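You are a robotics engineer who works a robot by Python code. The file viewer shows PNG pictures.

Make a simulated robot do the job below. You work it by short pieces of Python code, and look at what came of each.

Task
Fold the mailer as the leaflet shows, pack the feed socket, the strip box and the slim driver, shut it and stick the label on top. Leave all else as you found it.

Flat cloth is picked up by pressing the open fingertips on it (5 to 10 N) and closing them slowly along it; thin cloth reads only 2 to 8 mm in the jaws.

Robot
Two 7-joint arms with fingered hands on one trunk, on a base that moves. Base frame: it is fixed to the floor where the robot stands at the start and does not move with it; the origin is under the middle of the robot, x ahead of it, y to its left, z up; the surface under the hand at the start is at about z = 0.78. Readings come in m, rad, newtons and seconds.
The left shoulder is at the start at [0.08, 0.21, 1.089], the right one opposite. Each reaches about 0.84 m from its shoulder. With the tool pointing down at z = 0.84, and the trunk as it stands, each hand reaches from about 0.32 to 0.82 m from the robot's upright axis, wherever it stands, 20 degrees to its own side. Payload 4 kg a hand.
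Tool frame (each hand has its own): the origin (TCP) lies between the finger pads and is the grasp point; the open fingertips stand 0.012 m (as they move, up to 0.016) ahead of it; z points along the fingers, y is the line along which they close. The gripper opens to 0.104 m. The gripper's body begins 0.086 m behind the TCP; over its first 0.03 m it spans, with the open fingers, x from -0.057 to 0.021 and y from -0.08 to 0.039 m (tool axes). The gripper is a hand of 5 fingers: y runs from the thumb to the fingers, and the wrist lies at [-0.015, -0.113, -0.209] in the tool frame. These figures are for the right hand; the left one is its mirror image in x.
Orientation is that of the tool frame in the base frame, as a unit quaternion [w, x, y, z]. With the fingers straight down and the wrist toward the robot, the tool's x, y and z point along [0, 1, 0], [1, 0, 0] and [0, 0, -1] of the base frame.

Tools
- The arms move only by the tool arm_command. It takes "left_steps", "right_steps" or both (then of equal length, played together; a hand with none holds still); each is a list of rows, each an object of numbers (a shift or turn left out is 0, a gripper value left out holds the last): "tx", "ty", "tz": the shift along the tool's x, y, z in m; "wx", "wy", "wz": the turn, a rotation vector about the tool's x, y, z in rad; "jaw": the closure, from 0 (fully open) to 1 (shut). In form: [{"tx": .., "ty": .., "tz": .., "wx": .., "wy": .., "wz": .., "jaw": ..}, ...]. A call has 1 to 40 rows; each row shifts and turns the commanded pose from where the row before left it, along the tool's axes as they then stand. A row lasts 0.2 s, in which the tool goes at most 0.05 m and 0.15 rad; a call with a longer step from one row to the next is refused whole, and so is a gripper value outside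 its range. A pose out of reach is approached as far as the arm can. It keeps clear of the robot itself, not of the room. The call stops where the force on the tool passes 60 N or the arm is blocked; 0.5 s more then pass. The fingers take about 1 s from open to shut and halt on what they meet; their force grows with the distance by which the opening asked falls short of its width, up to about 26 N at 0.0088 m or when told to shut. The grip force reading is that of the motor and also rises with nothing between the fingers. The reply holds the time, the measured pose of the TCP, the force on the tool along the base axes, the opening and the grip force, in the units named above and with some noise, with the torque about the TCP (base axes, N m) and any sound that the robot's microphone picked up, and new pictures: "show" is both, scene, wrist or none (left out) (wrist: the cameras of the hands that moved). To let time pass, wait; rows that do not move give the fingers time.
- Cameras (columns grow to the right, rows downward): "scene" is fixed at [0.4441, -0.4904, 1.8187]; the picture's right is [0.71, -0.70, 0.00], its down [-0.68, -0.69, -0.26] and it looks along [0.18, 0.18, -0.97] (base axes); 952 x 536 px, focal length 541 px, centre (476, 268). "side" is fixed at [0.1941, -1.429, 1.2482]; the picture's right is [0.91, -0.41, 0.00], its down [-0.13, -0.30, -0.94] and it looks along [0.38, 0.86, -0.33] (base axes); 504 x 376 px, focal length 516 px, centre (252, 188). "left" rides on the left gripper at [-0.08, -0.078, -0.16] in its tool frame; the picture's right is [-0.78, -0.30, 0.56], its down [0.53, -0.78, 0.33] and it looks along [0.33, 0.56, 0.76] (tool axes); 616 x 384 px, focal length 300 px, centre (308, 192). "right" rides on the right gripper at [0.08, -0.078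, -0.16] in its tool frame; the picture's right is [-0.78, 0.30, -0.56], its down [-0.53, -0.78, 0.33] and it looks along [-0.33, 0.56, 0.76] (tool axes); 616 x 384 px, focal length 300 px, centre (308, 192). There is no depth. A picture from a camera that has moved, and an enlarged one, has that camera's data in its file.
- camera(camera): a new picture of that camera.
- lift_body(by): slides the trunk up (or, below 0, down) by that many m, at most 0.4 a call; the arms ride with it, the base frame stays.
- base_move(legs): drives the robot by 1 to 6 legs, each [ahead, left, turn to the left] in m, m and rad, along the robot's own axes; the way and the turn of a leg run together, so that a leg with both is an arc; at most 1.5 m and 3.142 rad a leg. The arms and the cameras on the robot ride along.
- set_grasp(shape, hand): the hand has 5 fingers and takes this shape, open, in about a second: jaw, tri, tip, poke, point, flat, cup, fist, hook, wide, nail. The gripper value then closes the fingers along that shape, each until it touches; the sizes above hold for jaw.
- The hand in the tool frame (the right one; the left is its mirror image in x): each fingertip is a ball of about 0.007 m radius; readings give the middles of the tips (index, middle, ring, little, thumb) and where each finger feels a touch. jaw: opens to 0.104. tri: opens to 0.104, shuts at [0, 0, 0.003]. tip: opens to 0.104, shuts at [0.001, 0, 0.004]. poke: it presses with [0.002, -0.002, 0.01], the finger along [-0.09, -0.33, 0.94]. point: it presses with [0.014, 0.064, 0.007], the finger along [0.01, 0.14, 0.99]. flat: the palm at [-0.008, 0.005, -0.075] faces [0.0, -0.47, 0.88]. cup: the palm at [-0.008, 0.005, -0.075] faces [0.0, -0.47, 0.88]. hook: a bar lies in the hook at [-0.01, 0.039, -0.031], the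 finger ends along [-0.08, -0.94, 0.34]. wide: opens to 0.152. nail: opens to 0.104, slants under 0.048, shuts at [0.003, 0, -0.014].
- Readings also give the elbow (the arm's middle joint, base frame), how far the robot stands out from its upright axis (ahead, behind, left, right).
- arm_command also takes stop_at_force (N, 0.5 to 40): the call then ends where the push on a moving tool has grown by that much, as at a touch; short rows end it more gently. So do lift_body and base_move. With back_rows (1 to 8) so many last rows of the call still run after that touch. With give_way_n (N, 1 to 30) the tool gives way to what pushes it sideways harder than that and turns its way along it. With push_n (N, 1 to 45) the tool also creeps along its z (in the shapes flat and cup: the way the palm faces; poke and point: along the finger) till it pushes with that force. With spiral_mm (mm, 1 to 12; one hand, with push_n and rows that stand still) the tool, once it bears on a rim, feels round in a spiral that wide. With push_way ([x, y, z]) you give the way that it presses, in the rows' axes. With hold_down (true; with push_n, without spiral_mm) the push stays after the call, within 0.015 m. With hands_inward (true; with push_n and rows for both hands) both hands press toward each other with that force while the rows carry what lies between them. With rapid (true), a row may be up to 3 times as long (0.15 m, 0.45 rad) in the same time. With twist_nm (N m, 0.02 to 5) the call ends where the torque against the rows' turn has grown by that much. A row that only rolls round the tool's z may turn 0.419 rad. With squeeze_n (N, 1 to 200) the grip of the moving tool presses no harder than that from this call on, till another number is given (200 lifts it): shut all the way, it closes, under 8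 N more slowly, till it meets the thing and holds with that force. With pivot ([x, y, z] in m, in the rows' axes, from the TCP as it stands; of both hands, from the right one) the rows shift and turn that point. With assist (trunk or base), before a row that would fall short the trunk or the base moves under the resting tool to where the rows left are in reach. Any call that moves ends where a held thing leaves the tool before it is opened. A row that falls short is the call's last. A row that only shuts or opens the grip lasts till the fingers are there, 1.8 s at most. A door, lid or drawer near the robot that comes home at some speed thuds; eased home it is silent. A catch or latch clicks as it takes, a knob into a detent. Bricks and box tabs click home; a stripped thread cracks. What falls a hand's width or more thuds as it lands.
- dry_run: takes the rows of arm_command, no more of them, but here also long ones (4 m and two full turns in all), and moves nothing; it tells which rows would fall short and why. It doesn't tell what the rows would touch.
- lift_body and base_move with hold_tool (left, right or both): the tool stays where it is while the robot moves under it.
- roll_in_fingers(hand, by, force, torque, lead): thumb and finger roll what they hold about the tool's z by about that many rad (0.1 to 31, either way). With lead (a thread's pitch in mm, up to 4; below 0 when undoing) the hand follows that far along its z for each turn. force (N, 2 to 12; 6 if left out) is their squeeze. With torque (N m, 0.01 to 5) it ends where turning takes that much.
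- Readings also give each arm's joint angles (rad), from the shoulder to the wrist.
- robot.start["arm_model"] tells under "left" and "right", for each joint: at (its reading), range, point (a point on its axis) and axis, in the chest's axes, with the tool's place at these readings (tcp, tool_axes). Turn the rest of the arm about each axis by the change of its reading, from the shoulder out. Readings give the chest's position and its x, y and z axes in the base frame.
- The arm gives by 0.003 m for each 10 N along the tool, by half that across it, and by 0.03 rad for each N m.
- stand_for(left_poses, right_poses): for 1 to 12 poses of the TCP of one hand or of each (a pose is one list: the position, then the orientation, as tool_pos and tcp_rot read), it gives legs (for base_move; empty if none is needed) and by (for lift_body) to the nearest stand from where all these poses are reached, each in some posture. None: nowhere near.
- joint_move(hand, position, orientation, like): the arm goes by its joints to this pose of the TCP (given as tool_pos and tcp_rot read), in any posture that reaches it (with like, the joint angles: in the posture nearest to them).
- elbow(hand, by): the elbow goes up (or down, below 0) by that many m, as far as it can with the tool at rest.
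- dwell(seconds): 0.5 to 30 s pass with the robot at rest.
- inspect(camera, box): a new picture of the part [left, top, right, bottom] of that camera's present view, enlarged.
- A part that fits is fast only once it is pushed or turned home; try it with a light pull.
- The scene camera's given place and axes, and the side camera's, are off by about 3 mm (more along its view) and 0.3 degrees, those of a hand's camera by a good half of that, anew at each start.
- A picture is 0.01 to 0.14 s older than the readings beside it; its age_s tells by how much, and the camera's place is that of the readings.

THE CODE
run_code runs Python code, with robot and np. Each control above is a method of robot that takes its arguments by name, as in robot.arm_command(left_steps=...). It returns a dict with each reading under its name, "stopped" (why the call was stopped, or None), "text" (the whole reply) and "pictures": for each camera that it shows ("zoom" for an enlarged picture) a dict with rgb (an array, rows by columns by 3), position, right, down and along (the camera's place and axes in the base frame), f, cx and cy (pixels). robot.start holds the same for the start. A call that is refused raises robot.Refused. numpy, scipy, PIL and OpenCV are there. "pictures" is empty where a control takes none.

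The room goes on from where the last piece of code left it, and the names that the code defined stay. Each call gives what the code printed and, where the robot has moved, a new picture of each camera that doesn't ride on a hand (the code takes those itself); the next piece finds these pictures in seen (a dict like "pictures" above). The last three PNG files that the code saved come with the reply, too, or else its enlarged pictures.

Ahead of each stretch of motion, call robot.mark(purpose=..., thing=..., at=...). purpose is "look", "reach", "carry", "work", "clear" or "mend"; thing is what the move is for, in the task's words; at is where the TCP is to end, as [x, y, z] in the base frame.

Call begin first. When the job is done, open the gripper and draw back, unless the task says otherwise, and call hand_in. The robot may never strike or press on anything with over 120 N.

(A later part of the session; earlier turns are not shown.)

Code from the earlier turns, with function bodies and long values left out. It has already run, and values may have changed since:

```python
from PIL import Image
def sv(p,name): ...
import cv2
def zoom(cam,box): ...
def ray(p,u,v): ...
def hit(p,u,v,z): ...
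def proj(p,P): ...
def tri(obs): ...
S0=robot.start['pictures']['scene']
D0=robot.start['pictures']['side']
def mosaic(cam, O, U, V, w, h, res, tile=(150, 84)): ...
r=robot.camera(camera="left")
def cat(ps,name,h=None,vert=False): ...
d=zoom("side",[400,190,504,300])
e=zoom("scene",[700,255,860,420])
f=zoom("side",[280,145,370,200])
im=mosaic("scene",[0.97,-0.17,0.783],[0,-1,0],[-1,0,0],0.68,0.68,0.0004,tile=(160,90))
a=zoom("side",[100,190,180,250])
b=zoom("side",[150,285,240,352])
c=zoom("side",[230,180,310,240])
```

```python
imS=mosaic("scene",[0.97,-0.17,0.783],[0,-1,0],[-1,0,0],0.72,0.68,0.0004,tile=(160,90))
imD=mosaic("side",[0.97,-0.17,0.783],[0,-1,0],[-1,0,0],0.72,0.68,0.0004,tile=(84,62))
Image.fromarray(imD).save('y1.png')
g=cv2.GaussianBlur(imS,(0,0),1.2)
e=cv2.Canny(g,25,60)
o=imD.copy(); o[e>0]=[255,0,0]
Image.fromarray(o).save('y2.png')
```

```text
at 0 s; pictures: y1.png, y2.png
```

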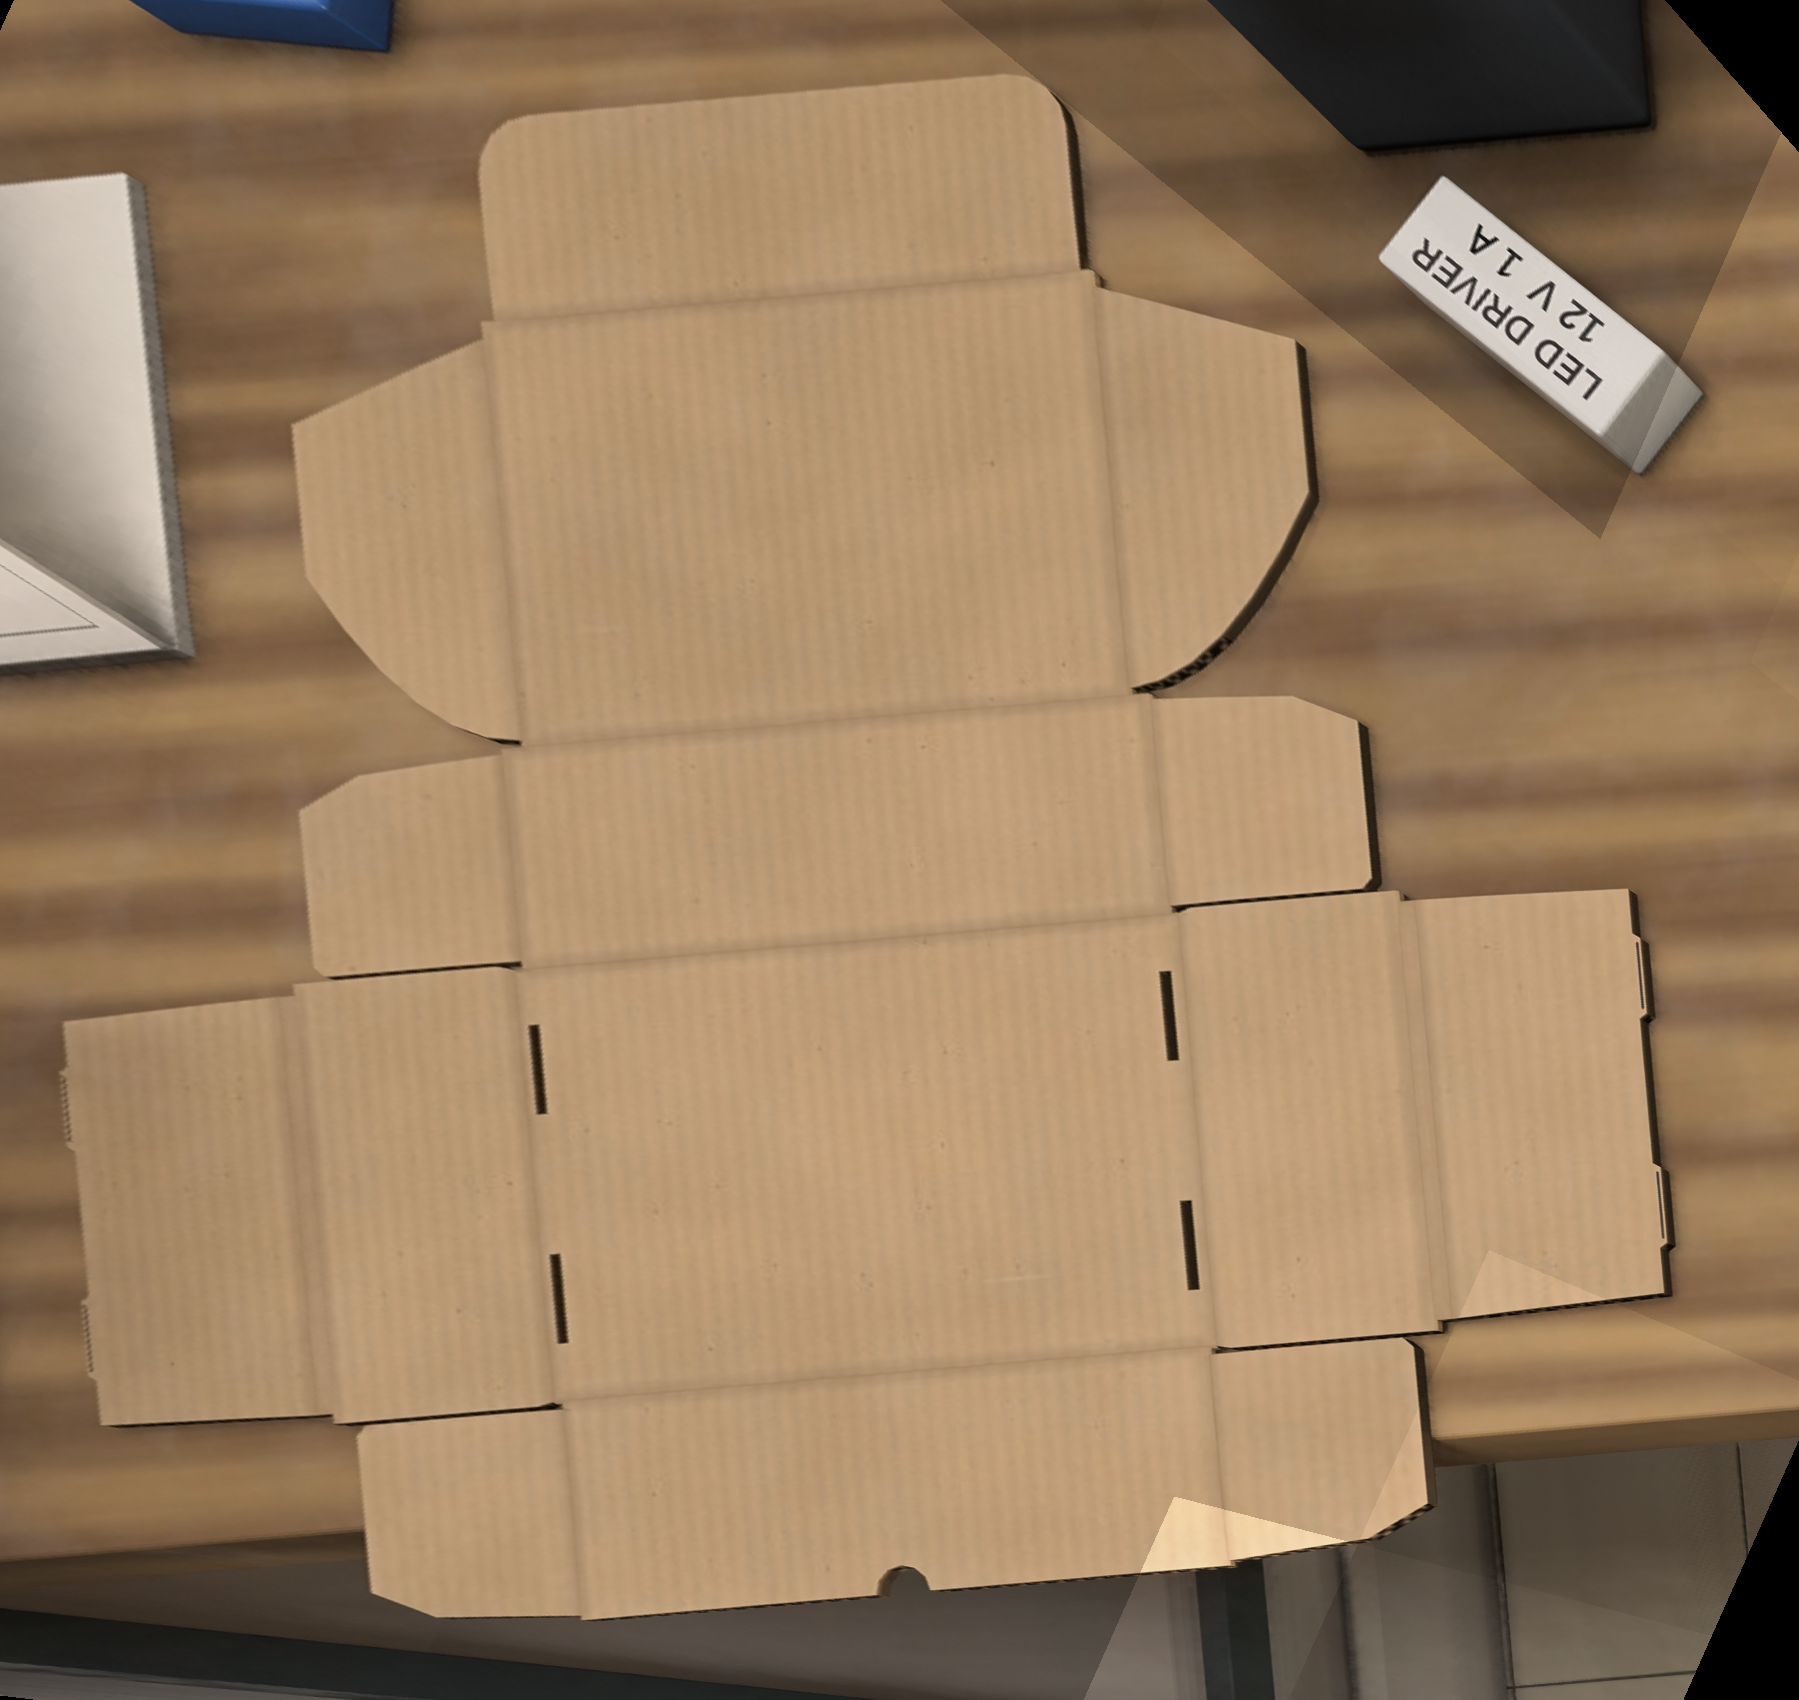

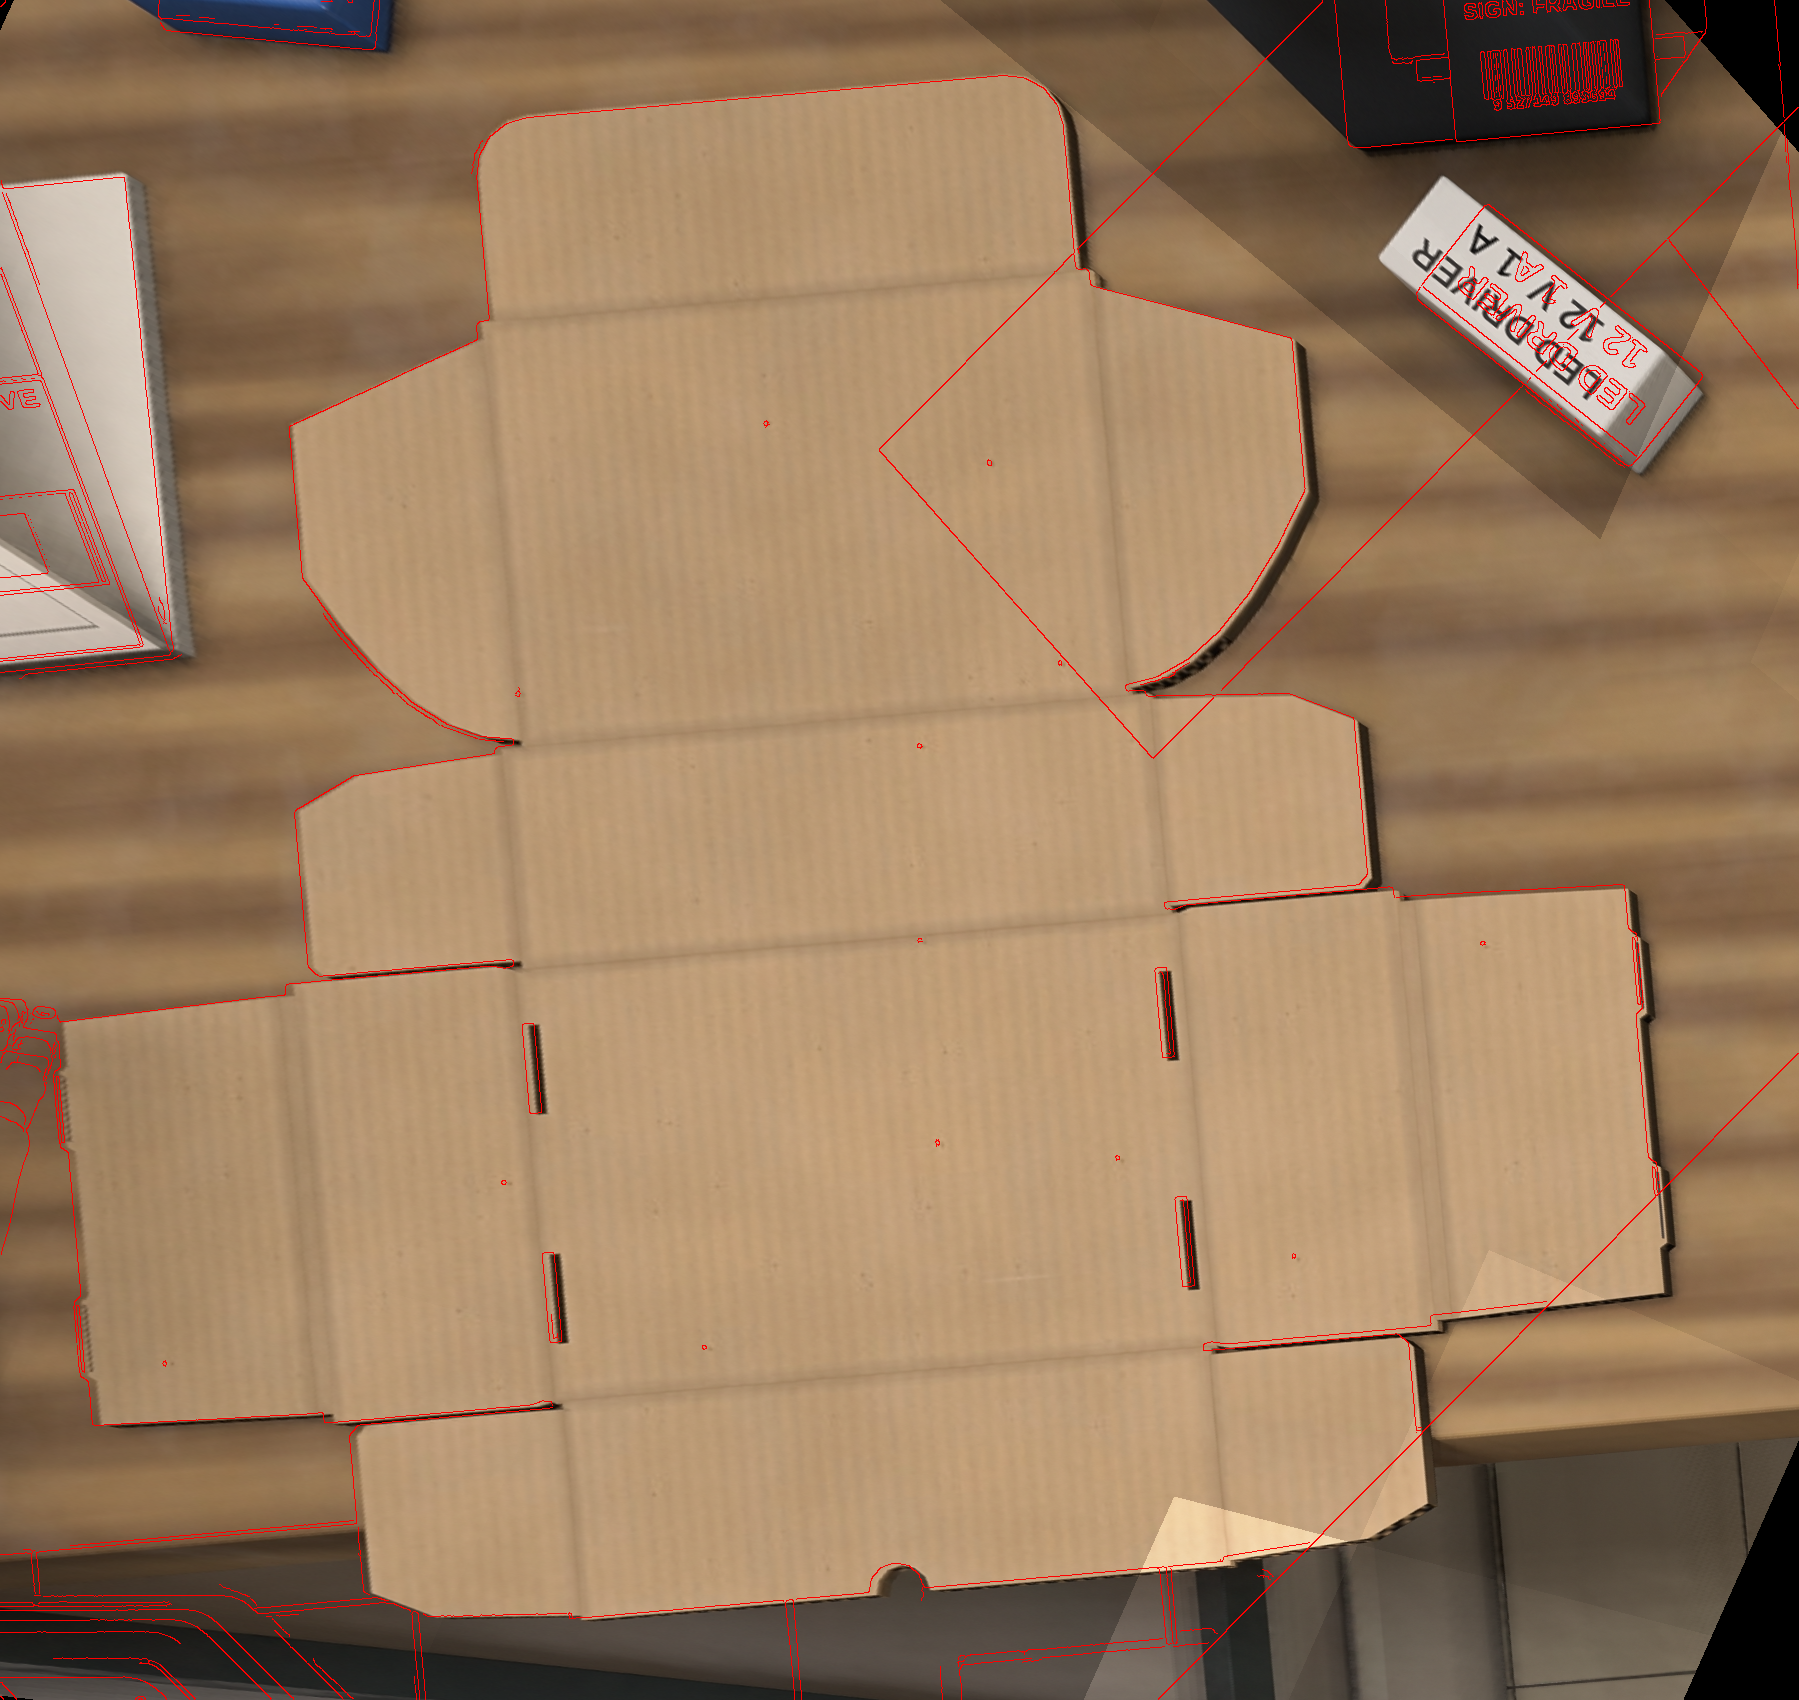

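```python
a=zoom("scene",[330,400,580,536]); b=zoom("side",[0,150,250,376]);
cat([a,b],'y1.png')
r=robot.camera(camera="side")['pictures']['side']; print({k:v for k,v in r.items() if k!='rgb'})
Image.fromarray(np.asarray(r['rgb']).astype(np.uint8)).resize((1512,1128),Image.LANCZOS).save('y2.png')
a=zoom("right",[480,130,616,270]); sv(a,'y3.png')
```

```text
{'position': array([ 0.1941, -1.429 ,  1.2482]), 'right': array([ 0.9136, -0.4067,  0.    ]), 'down': array([-0.1331, -0.299 , -0.9449]), 'along': array([ 0.3843,  0.8632, -0.3273]), 'f': 516.5, 'cx': 252.0, 'cy': 188.0, 'age_s': 0.113}
at 0 s; pictures: y1.png, y2.png, y3.png
```

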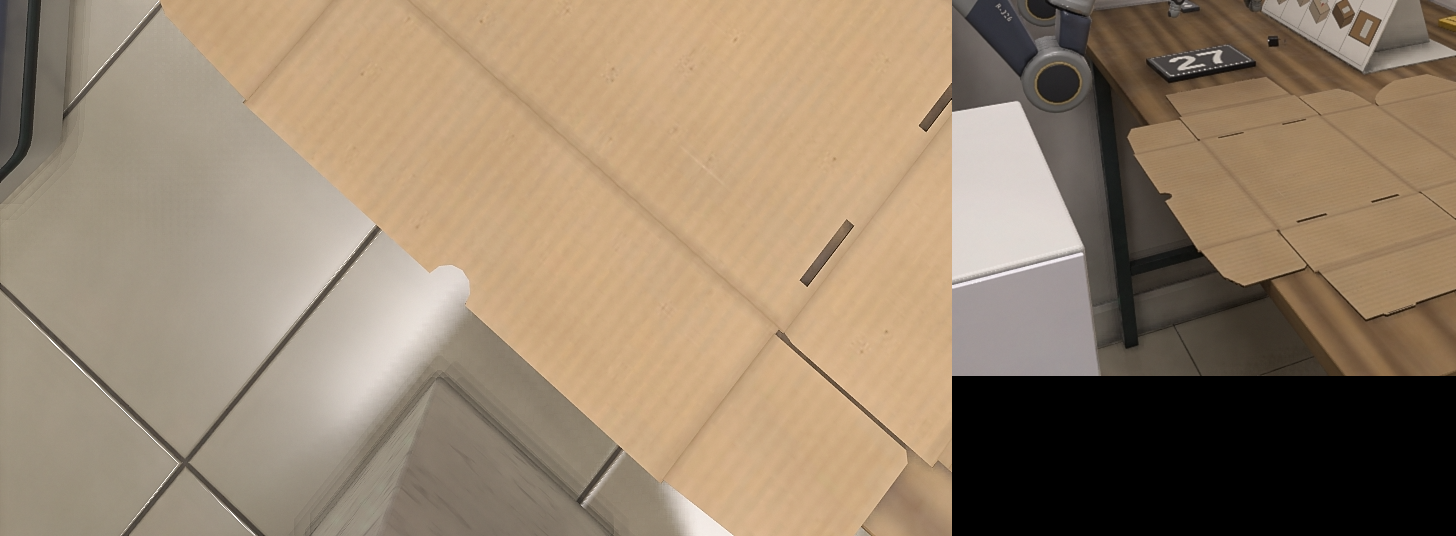

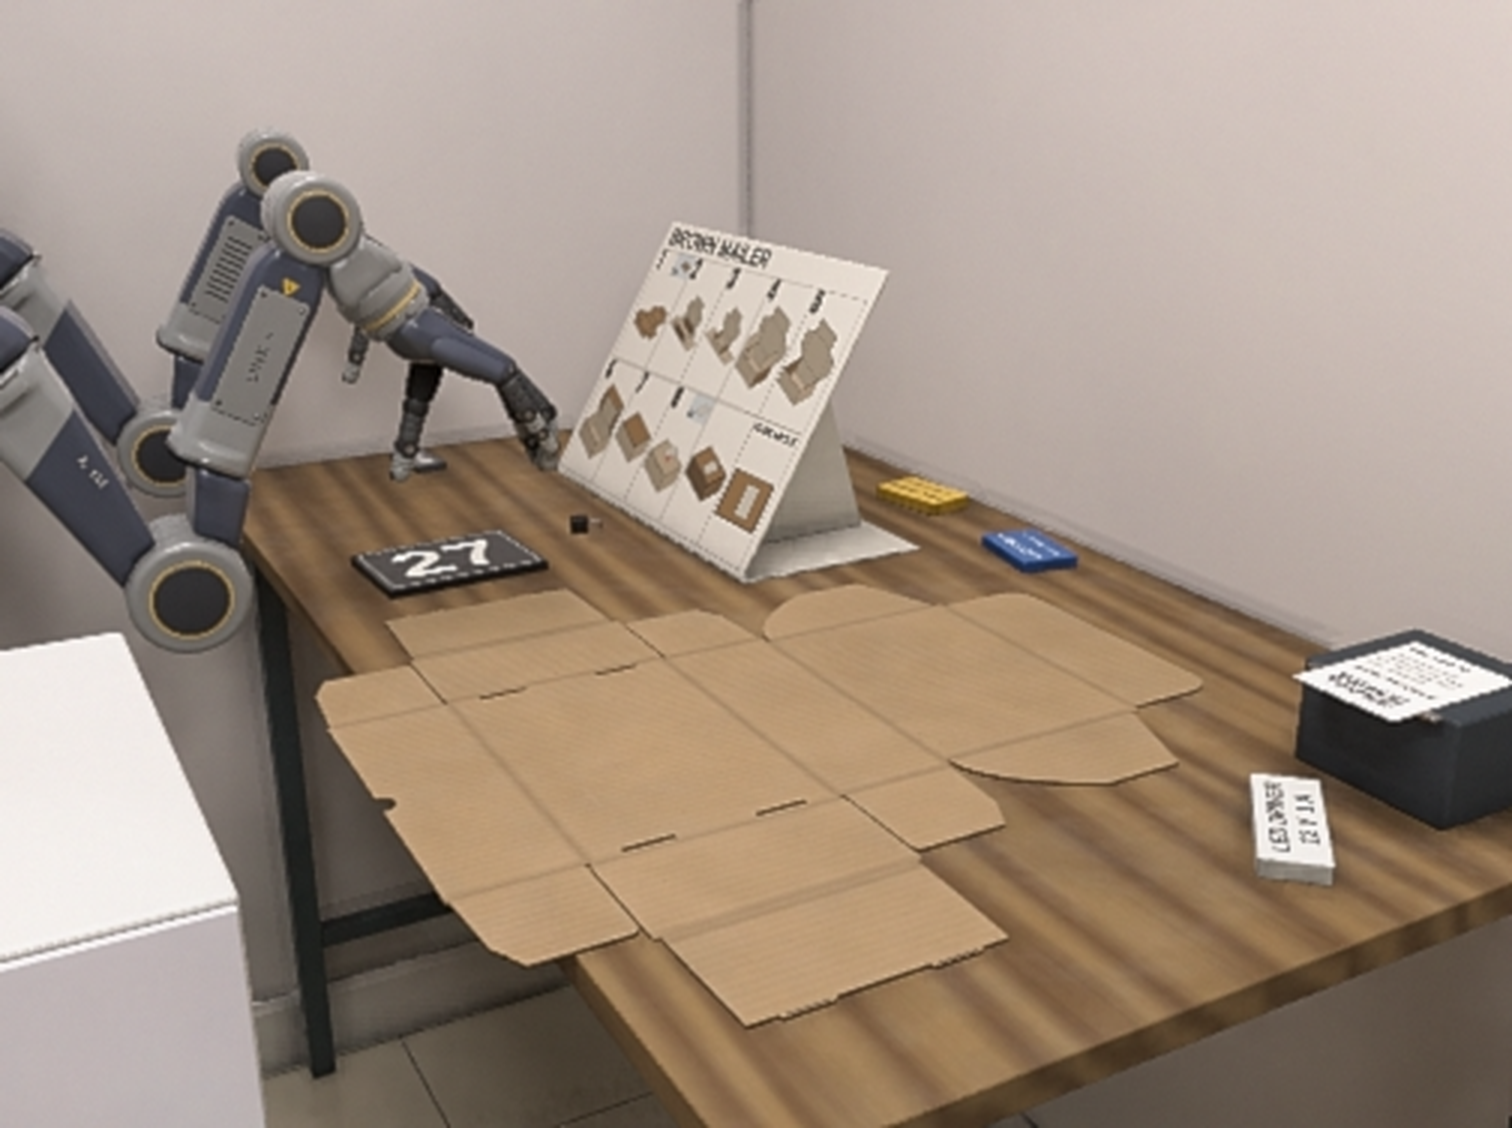

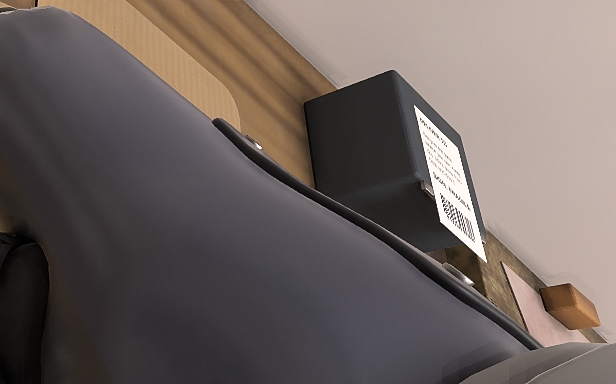

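```python
a=zoom("scene",[330,400,580,536]); b=zoom("side",[0,150,250,376])
c0=hit(a,440,378,0); print('floor corner',c0, hit(a,345,500,0), hit(a,580,510,0))
for z in (0.7,0.74,0.76,0.78,0.8,0.85):
    print(z,hit(b,1019-952,101,z).round(3),hit(b,1083-952,248,z).round(3),hit(b,0,112,z).round(3),hit(b,0,281,z).round(3))
# table corners
print('table', [hit(S0,u,v,0.78).round(3) for u,v in [(853,308),(163,160),(705,533),(250,78)]])
print('leg', hit(D0,324/3,1076/3,0))
print('wall', hit(D0,270/3,1050/3,0))
im=mosaic("scene",[1.2,0.6,0.0],[0,-1,0],[-1,0,0],1.8,1.7,0.0015,tile=(476,268)); Image.fromarray(im).save('y1.png')
```

```text
floor corner [ 0.19915656 -0.60243799  0.        ] [ 0.08060686 -0.61465168  0.        ] [ 0.2107097  -0.75389674  0.        ]
0.7 [0.2   0.082 0.7  ] [ 0.245 -0.462  0.7  ] [0.095 0.074 0.7  ] [ 0.102 -0.475  0.7  ]
0.74 [ 0.2   -0.028  0.74 ] [ 0.241 -0.533  0.74 ] [ 0.102 -0.035  0.74 ] [ 0.109 -0.545  0.74 ]
0.76 [ 0.199 -0.083  0.76 ] [ 0.239 -0.568  0.76 ] [ 0.106 -0.09   0.76 ] [ 0.112 -0.58   0.76 ]
0.78 [ 0.199 -0.138  0.78 ] [ 0.238 -0.603  0.78 ] [ 0.109 -0.145  0.78 ] [ 0.115 -0.615  0.78 ]
0.8 [ 0.199 -0.194  0.8  ] [ 0.236 -0.639  0.8  ] [ 0.113 -0.2    0.8  ] [ 0.119 -0.649  0.8  ]
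0.85 [ 0.198 -0.331  0.85 ] [ 0.231 -0.727  0.85 ] [ 0.122 -0.337  0.85 ] [ 0.127 -0.736  0.85 ]
table [array([ 1.103, -0.869,  0.78 ]), array([0.336, 0.333, 0.78 ]), array([ 0.585, -0.921,  0.78 ]), array([0.589, 0.359, 0.78 ])]
leg [0.36118808 0.28424197 0.        ]
wall [0.30618368 0.36620427 0.        ]
at 0 s; pictures: y1.png
```

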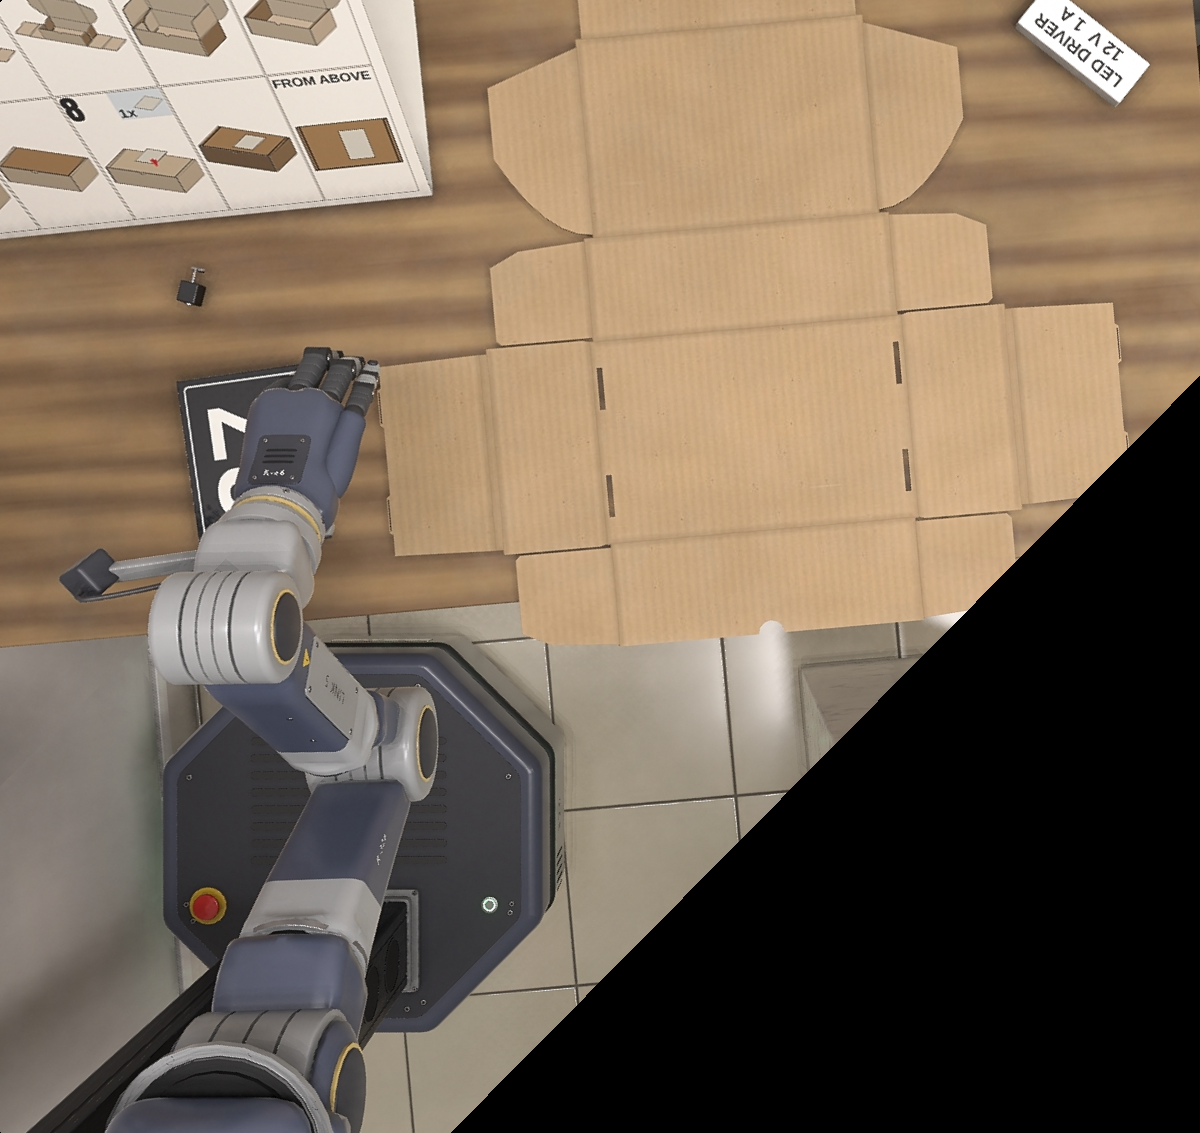

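```python
a=zoom("right",[225,305,325,367]); b=zoom("right",[295,140,395,202]); c=zoom("left",[300,310,400,372]); d=zoom("left",[235,145,335,207])
cat([np.hstack([a['rgb'],b['rgb']]),np.hstack([c['rgb'],d['rgb']])],'y1.png',vert=True)
a=zoom("side",[115,95,199,167]); b=zoom("side",[160,120,195,160]); c=zoom("side",[120,130,155,165])
cat([a,b,c],'y2.png')
a=zoom("scene",[195,65,305,160]);b=zoom("scene",[365,222,425,275])
cat([a,b],'y3.png')
```

```text
at 0 s; pictures: y1.png, y2.png, y3.png
```

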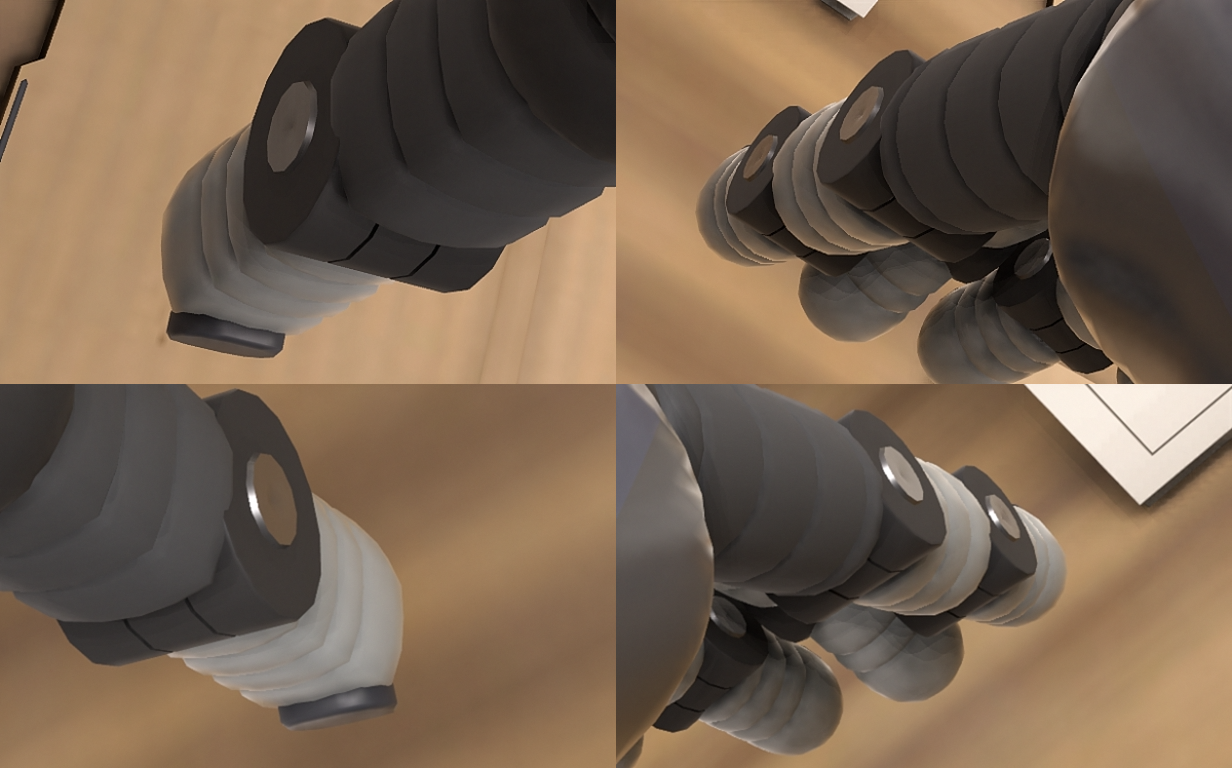

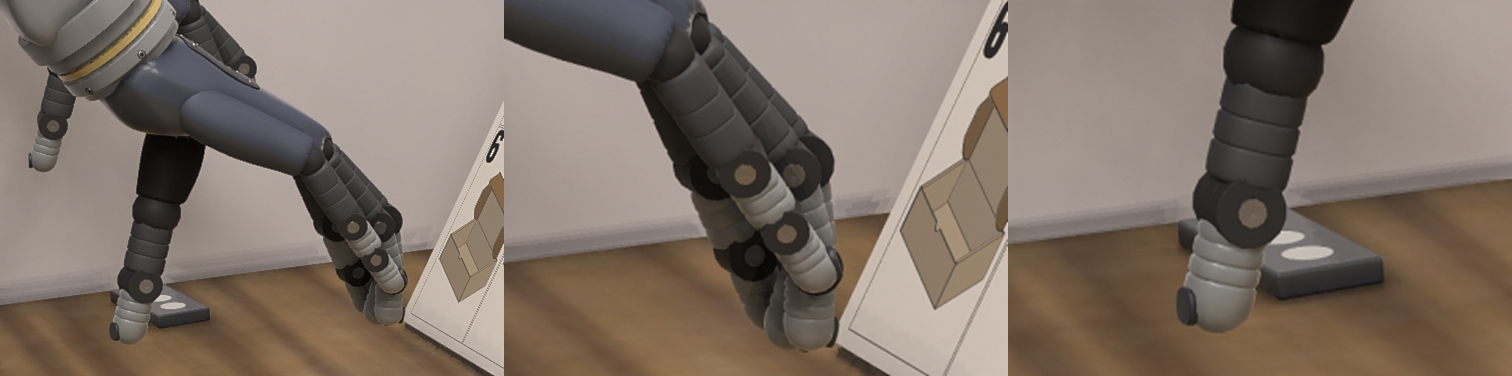

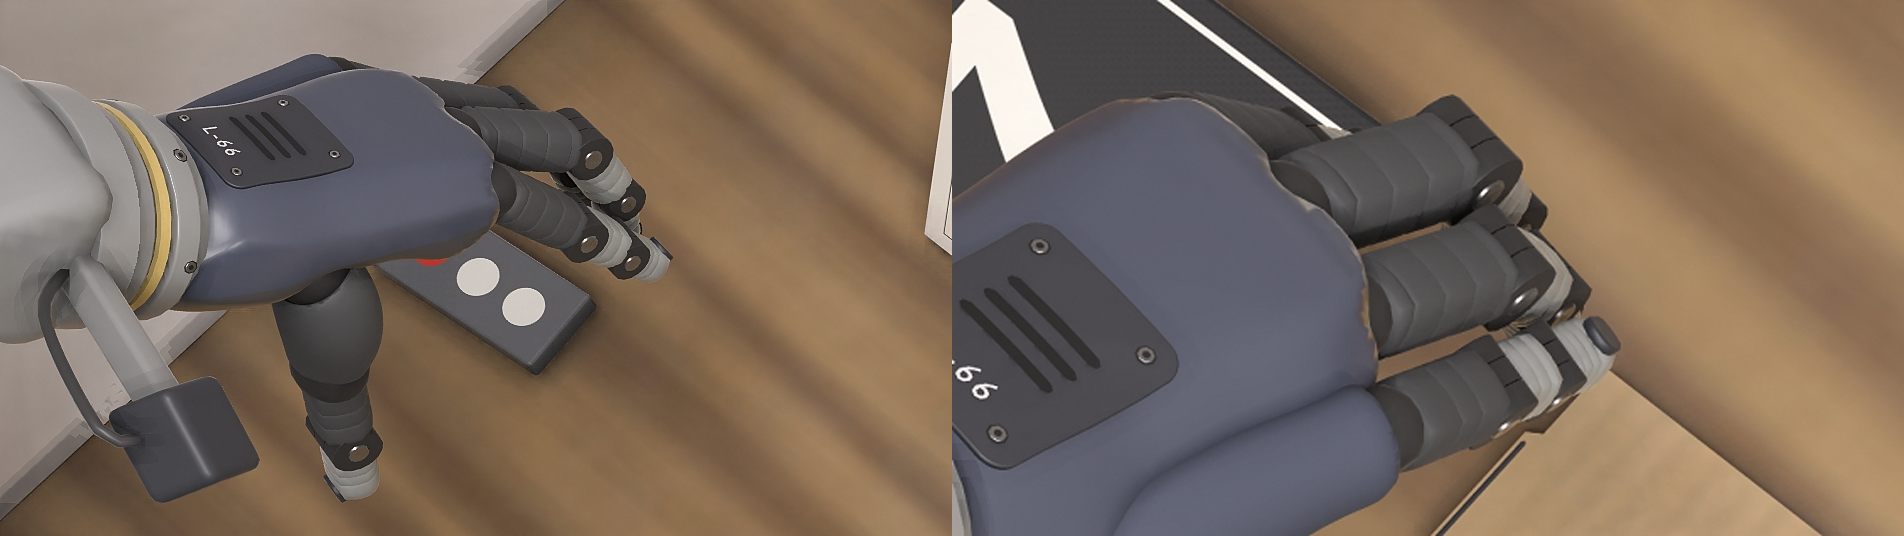

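```python
lib = r'''
import numpy as np, cv2
from PIL import Image, ImageDraw
from scipy.spatial.transform import Rotation as Rot, Slerp
D=np.pi/180
def Rv(v): return Rot.from_rotvec(np.asarray(v,float)).as_matrix()
def Rx(a): return Rv([a*D,0,0])
def Ry(a): return Rv([0,a*D,0])
def Rz(a): return Rv([0,0,a*D])
def q2R(q): return Rot.from_quat([q[1],q[2],q[3],q[0]]).as_matrix()
def R2q(R):
    q=Rot.from_matrix(R).as_quat(); return [float(q[3]),float(q[0]),float(q[1]),float(q[2])]
def logR(R): return Rot.from_matrix(R).as_rotvec()
R0=np.array([[0,1,0],[1,0,0],[0,0,-1.]])
def ori(yaw=0,pitch=0,roll=0):
    # pitch>0: fingers' way tilts forward (along tool y); roll about the heading
    return Rz(yaw)@Rx(roll)@Ry(-pitch)@R0
A=lambda *a: np.array(a,float)
'''
exec(lib); open('lib.py','w').write(lib)
AM=robot.start['arm_model']
def fk(side,q,chest):
    m=AM[side]; R=np.eye(3); t=np.zeros(3); pts=[];axs=[]
    for i in range(7):
        p=np.array(m['point'][i]);a=np.array(m['axis'][i]);a=a/np.linalg.norm(a)
        pts.append(R@p+t);axs.append(R@a)
        Ri=Rv(a*(q[i]-m['at'][i])); t=R@(p-Ri@p)+t; R=R@Ri
    Rc,pc=chest
    Rt=np.array(m['tool_axes']).T
    return Rc@(R@np.array(m['tcp'])+t)+pc, Rc@R@Rt, np.array(pts)@Rc.T+pc, np.array(axs)@Rc.T
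st=robot.start
ch=(np.array(st['chest axes']).T,np.array(st['chest position']))
for s in('left','right'):
    p,R,pts,axs=fk(s,st[s+'_joint angles'],ch)
    print(s,p,st[s+'_tool_pos'],logR(R.T@q2R(st[s+'_tcp_rot'])),pts[3],st[s+'_elbow']); print(((pts-p)@R).round(3))
# hand landmarks (right hand) from the side view
a=zoom("side",[115,95,199,167])
pR=np.array(st['right_tool_pos']);RR=q2R(st['right_tcp_rot'])
def onx(p,u,v,x):
    d=ray(p,u,v); n=RR[:,0]; t=(x-(p['position']-pR)@n)/(d@n); return ((p['position']+t*d-pR)@RR).round(3)
for n,u,v,x in [('thumb tip',129,328,0),('thumb ip',143,285,0),('thumb mp',157,212,0),('thumb base',172,140,0.0),('lf mcp',315,160,-0.045),('lf pip',350,228,-0.044),('lf dip',374,260,-0.043),('lf tip',390,280,-0.043),('ring',105,50,-0.015),('palm heel',165,133,-0.045),('mf pip',390,218,-0.011),('back',260,90,-0.015)]:
    print(n,onx(a,u,v,x))
print(a['f']/0.0+0 if False else a['f']/1.3*0.001,'px per mm')
print([k for k in dir(robot) if not k.startswith('_')])
```

```text
left [0.5057869  0.15802138 0.91531409] [0.507, 0.1585, 0.9138] [ 0.00248251 -0.00189776 -0.00243883] [0.26602062 0.19433928 0.85231828] [0.2641, 0.1959, 0.8534]
[[ 0.051 -0.424 -0.244]
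 [ 0.051 -0.425 -0.174]
 [ 0.045 -0.365 -0.107]
 [ 0.036 -0.24   0.063]
 [ 0.03  -0.211 -0.031]
 [ 0.015 -0.114 -0.209]
 [ 0.015 -0.071 -0.153]]
right [ 0.48389476 -0.18705229  0.90439681] [0.4868, -0.1853, 0.9035] [ 0.00433524 -0.00110362  0.00094248] [ 0.24780657 -0.20533936  0.83877771] [0.2459, -0.2065, 0.84]
[[-0.024 -0.402 -0.255]
 [-0.024 -0.402 -0.185]
 [-0.022 -0.348 -0.114]
 [-0.019 -0.236  0.065]
 [-0.018 -0.209 -0.029]
 [-0.015 -0.114 -0.209]
 [-0.015 -0.071 -0.153]]
thumb tip [ 0.    -0.06   0.003]
thumb ip [ 0.    -0.052 -0.017]
thumb mp [ 0.    -0.043 -0.052]
thumb base [-0.    -0.033 -0.085]
lf mcp [-0.045  0.022 -0.08 ]
lf pip [-0.044  0.038 -0.046]
lf dip [-0.043  0.049 -0.029]
lf tip [-0.043  0.056 -0.019]
ring [-0.015 -0.064 -0.132]
palm heel [-0.045 -0.046 -0.098]
mf pip [-0.011  0.067 -0.041]
back [-0.015  0.006 -0.108]
2.0749230769230773 px per mm
['Refused', 'start']
at 0 s; pictures: 132_zoom.png
```

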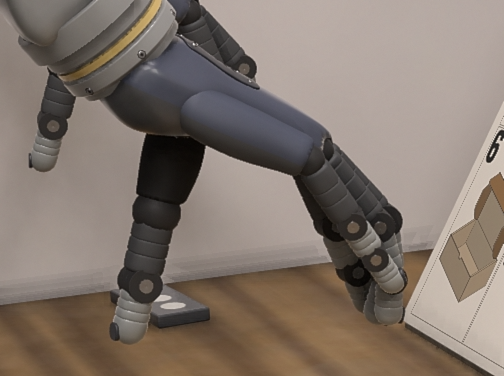

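```python
lib2 = r'''
TZ=0.780; TH=0.0025
class Box:
    def __init__(s,x,y,yaw,roll=0,**ang):
        s.p=A(x,y,TZ+TH); s.R=Rz(yaw)
        s.a=dict(front=0,back=0,lid=0,tuck=0,wL=0,wR=0,eFL=0,eFR=0,eBL=0,eBR=0,sL=0,sR=0,iL=0,iR=0); s.a.update(ang)
        if roll:
            piv=s.W(0,-133*np.sign(roll),0); s.R=Rz(yaw)@Rx(roll); s.p=piv+s.R@A(0,0.133*np.sign(roll),0)
    def W(s,u,v,w=0): return s.p+s.R@A(u,v,w)/1000
    def L(s,P): return (np.asarray(P)-s.p)@s.R*1000
    def w(s,**k):
        import copy; b=copy.deepcopy(s); b.a.update(k); return b
    def frames(s):
        a=s.a; F={}
        def ch(par,o,zrot,ang):  # child frame: x outward from the hinge, z inner normal
            Rp,pp=par; return (Rp@Rz(zrot)@Ry(-ang), pp+Rp@A(*o,0)/1000)
        F['base']=(s.R,s.p)
        F['front']=ch(F['base'],(-87,0),180,a['front']); F['back']=ch(F['base'],(87,0),0,a['back'])
        F['lid']=ch(F['back'],(88,0),0,a['lid']); F['tuck']=ch(F['lid'],(169,0),0,a['tuck'])
        for n,g in(('L',1),('R',-1)):
            F['w'+n]=ch(F['lid'],(0,122*g),90*g,a['w'+n]); F['eB'+n]=ch(F['back'],(0,130*g),90*g,a['eB'+n]); F['eF'+n]=ch(F['front'],(0,-130*g),-90*g,a['eF'+n])
            F['s'+n]=ch(F['base'],(0,133*g),90*g,a['s'+n]); F['p'+n]=ch(F['s'+n],(89,0),0,a['i'+n]/2); F['i'+n]=ch(F['p'+n],(7,0),0,a['i'+n]/2)
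        return F
    def polys(s):
        rect=lambda l,h:[(0,-h),(l,-h),(l,h),(0,h)]
        wing=[(0,3),(12,4),(26,10),(42,20),(58,37),(79,68),(79,129),(0,163)]
        ear=[(0,2),(82,4),(82,68),(57,80),(0,85)]
        P={'base':[(-87,-133),(87,-133),(87,133),(-87,133)],'front':rect(87,130),'back':rect(88,130),'lid':rect(169,122),
           'tuck':[(0,-118),(65,-118),(78,-112),(82,-100),(82,100),(78,112),(65,118),(0,118)]}
        for n,g in(('L',1),('R',-1)):
            P['w'+n]=[(x,-g*y) for x,y in wing];P['eB'+n]=[(x,-g*y) for x,y in ear];P['eF'+n]=[(x,g*y) for x,y in ear]
            P['s'+n]=rect(89,87);P['p'+n]=rect(7,84);P['i'+n]=[(0,-84),(84,-81),(84,81),(0,84)]
        return P
    def world(s):
        F=s.frames(); return {n:np.array([F[n][1]+F[n][0]@A(x,y,0)/1000 for x,y in p]) for n,p in s.polys().items()}
    def dist(s,C,r):
        F=s.frames(); out={}
        for n,p in s.polys().items():
            R,o=F[n]; l=(C-o)@R*1000; l[:,2]+=1.25; p=np.array(p,float); q=np.roll(p,-1,0); e=q-p
            d=l[:,None,:2]-p[None]; t=np.clip((d*e).sum(-1)/(e*e).sum(-1),0,1)
            d2=np.linalg.norm(d-t[...,None]*e,axis=-1).min(1); cr=e[None,:,0]*d[...,1]-e[None,:,1]*d[...,0]
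            d2[(cr>=0).all(1)|(cr<=0).all(1)]=0
            out[n]=np.hypot(d2,l[:,2])-1.25-r*1000
        return out
def seg(a,b,r0,r1,n,name): return [(*(np.array(a)+(np.array(b)-np.array(a))*t),r0+(r1-r0)*t,name) for t in np.linspace(0,1,n)]
def hand_spheres(side,c=0,shape='jaw'):
    S=[]
    if shape=='jaw':
        tt=A(0,-0.06+0.052*c,0.002+0.001*c); tb=A(0,-0.033,-0.085)
        S+=seg(tt,tt+(tb-tt)*0.25,0.008,0.010,4,'thumb')+seg(tt+(tb-tt)*0.25,tb,0.011,0.016,7,'thumb')
        for x,xm,z0,z1,zm,y1 in[(0.006,0.012,0.003,0.004,-0.070,0.007),(-0.011,-0.008,0.004,0.004,-0.068,0.007),(-0.028,-0.027,0,0,-0.071,0.008),(-0.043,-0.046,-0.019,-0.012,-0.08,0.01)]:
            tip=A(x,0.059+(y1-0.059)*c,z0+(z1-z0)*c); m=A(xm,0.032+(zm+0.07),zm); pip=(tip+m)/2+A(0,0.014 if x>-0.04 else 0.003,-0.004)
            S+=seg(tip,pip,0.007,0.009,6,'fing')+seg(pip,m,0.009,0.011,4,'fing')
    elif shape in('point','poke','fist'):
        for x in(0.012,-0.008,-0.027,-0.046):
            if x>0 and shape!='fist':
                if shape=='point': S+=seg(A(0.014,0.063,0.0),A(0.013,0.057,-0.04),0.007,0.009,6,'idx')+seg(A(0.013,0.057,-0.04),A(0.012,0.032,-0.07),0.009,0.011,4,'idx')
                else: S+=seg(A(0.002,0,0.003),A(0.008,0.022,-0.032),0.007,0.009,6,'idx')+seg(A(0.008,0.022,-0.032),A(0.012,0.03,-0.07),0.009,0.011,4,'idx')
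            else: S+=seg(A(x,0.03,-0.07),A(x,0.015,-0.028),0.011,0.01,4,'fing')+seg(A(x,0.015,-0.028),A(x,-0.015,-0.04),0.01,0.009,4,'fing')
        S+=seg(A(0,-0.033,-0.085),A(0.01,-0.025,-0.04),0.016,0.012,4,'thumb')+seg(A(0.01,-0.025,-0.04),A(-0.005,-0.005,-0.022),0.012,0.009,4,'thumb')
    for x in(0.008,-0.01,-0.027,-0.044): S+=seg(A(x,0.022,-0.08),A(x*0.6-0.006,-0.04,-0.112),0.013,0.021,5,'palm')
    S+=seg(A(-0.015,-0.062,-0.14),A(-0.015,-0.114,-0.209),0.038,0.046,4,'wrist')
    S+=seg(A(0.02,-0.085,-0.17),A(0.07,-0.085,-0.17),0.01,0.01,4,'cam')+[(0.084,-0.085,-0.17,0.024,'cam')]
    C=np.array([s[:3] for s in S]); 
    if side=='left': C[:,0]*=-1
    return C,np.array([s[3] for s in S]),[s[4] for s in S]
def chest_of(x,y,h,z): return (Rz(h),A(x,y,z)+Rz(h)@A(0.004,0,0))
def ik(side,p,R,chest,q0,it=80,qpref=None):
    q=np.array(q0,float); rg=np.array(AM[side]['range'])
    for k in range(it):
        pp,RR,pts,axs=fk(side,q,chest)
        e=np.r_[p-pp,0.3*logR(R@RR.T)]
        J=np.vstack([np.cross(axs,pp-pts).T,0.3*axs.T])
        if np.linalg.norm(e)<2e-4 and (qpref is None or k>12): break
        Ji=J.T@np.linalg.inv(J@J.T+2e-4*np.eye(6)); dq=Ji@e
        mid=rg.mean(1);hw=(rg[:,1]-rg[:,0])/2; g=-((q-mid)/hw)**9*0.15
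        if qpref is not None: g=g+0.1*(np.array(qpref)-q)
        if k<it-15: dq+=(np.eye(7)-Ji@J)@g
        m=np.abs(dq).max(); 
        if m>0.3: dq*=0.3/m
        q=np.clip(q+dq,rg[:,0],rg[:,1])
    pp,RR,pts,axs=fk(side,q,chest)
    return q,np.linalg.norm(np.r_[p-pp,0.3*logR(R@RR.T)]),pts
def body(side,p,R,c=0,shape='jaw',pts=None):
    C,r,n=hand_spheres(side,c,shape); C=C@R.T+p
    if pts is not None:
        S=seg(pts[5],pts[3],0.043,0.045,8,'fore')+seg(pts[3],pts[1],0.052,0.05,7,'upper')
        C=np.vstack([C,[s[:3] for s in S]]); r=np.r_[r,[s[3] for s in S]]; n=n+[s[4] for s in S]
    return C,r,n
def boxd(C,r,o,R,lo,hi):
    l=(C-o)@R; d=np.maximum(np.maximum(np.array(lo)-l,l-np.array(hi)),0); return (np.linalg.norm(d,axis=1)-r)*1000
Rr=Rz(5.1)
Ul=A(0.0419,-0.4196,0);Ul/=np.linalg.norm(Ul);Vl=A(0.1478,0.0139,0.2636);Vl/=np.linalg.norm(Vl)
OBS={'cab':(A(0.199,-0.602,0),Rr,(-0.7,-0.31,0),(0.005,0,0.95)),
     'table':(A(0.336,0.333,0),Rr,(0,-1.27,0.75),(0.655,0,TZ)),
     'leaf':(A(0.7111,-0.2376,0.783),np.c_[Ul,Vl,np.cross(Ul,Vl)],(-0.425,0,-0.004),(0,0.303,0.004)),
     'leafback':(A(0.7111,-0.2376,0.78),Rr,(0.1,0.03,0),(0.19,0.4,0.15)),
     'plate':(A(0.48,-0.086,0.78),Rr,(-0.073,-0.06,0),(0.073,0.06,0.014)),
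     'disp':(A(0.912,-0.71,0.78),Rr,(0,-0.125,0),(0.125,0,0.075)),
     'wall':(A(1.103,-0.869,0),Rr,(0.01,-1,0),(1,2,3))}
def clear(B,box=None,thr=15,skip=()):
    C,r,n=B; out={}
    ds={k:boxd(C,r,*v) for k,v in OBS.items()}
    if box is not None: ds.update(box.dist(C,r))
    n=np.array(n)
    for k,d in ds.items():
        if k in skip: continue
        for nm in set(n[d<thr]): out[nm+'-'+k]=int(round(d[n==nm].min()))
    return out
def between(B1,B2):
    d=np.linalg.norm(B1[0][:,None]-B2[0][None],axis=-1)-B1[1][:,None]-B2[1][None]; i,j=np.unravel_index(d.argmin(),d.shape)
    return int(d.min()*1000),B1[2][i],B2[2][j]
def overlay(pic,box=None,bodies=(),pts=(),scale=1):
    im=Image.fromarray(np.asarray(pic['rgb']).astype(np.uint8)); im=im.resize((im.width*scale,im.height*scale),Image.LANCZOS); d=ImageDraw.Draw(im)
    if box is not None:
        for n,P in box.world().items():
            uv=proj(pic,P)*scale; d.line([tuple(x) for x in uv]+[tuple(uv[0])],fill=(255,0,0),width=1)
    for (C,r,n),col in zip(bodies,[(0,200,255),(0,255,0),(255,255,0),(255,0,255)]):
        uv=proj(pic,C)*scale; a=(C-pic['position'])@pic['along']
        for (u,v),rr in zip(uv,r*pic['f']/a*scale):
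            if rr>0: d.ellipse([u-rr,v-rr,u+rr,v+rr],outline=col)
    for P in pts:
        u,v=proj(pic,P)*scale; d.line([u-6,v,u+6,v],fill=(255,0,255));d.line([u,v-6,u,v+6],fill=(255,0,255))
    return np.asarray(im)
'''
exec(lib2); open('lib2.py','w').write(lib2)
B0=Box(0.508,-0.5134,5.1)
bs=[]
for s in('left','right'):
    p,R,pts,axs=fk(s,st[s+'_joint angles'],ch); bs.append(body(s,np.array(st[s+'_tool_pos']),q2R(st[s+'_tcp_rot']),0,'jaw',pts))
Image.fromarray(overlay(S0,B0,bs,scale=2)).save('y1.png')
Image.fromarray(overlay(zoom('side',[0,30,260,224]),B0,bs,scale=2)).save('y2.png')
```

```text
at 0 s; pictures: y1.png, y2.png
```

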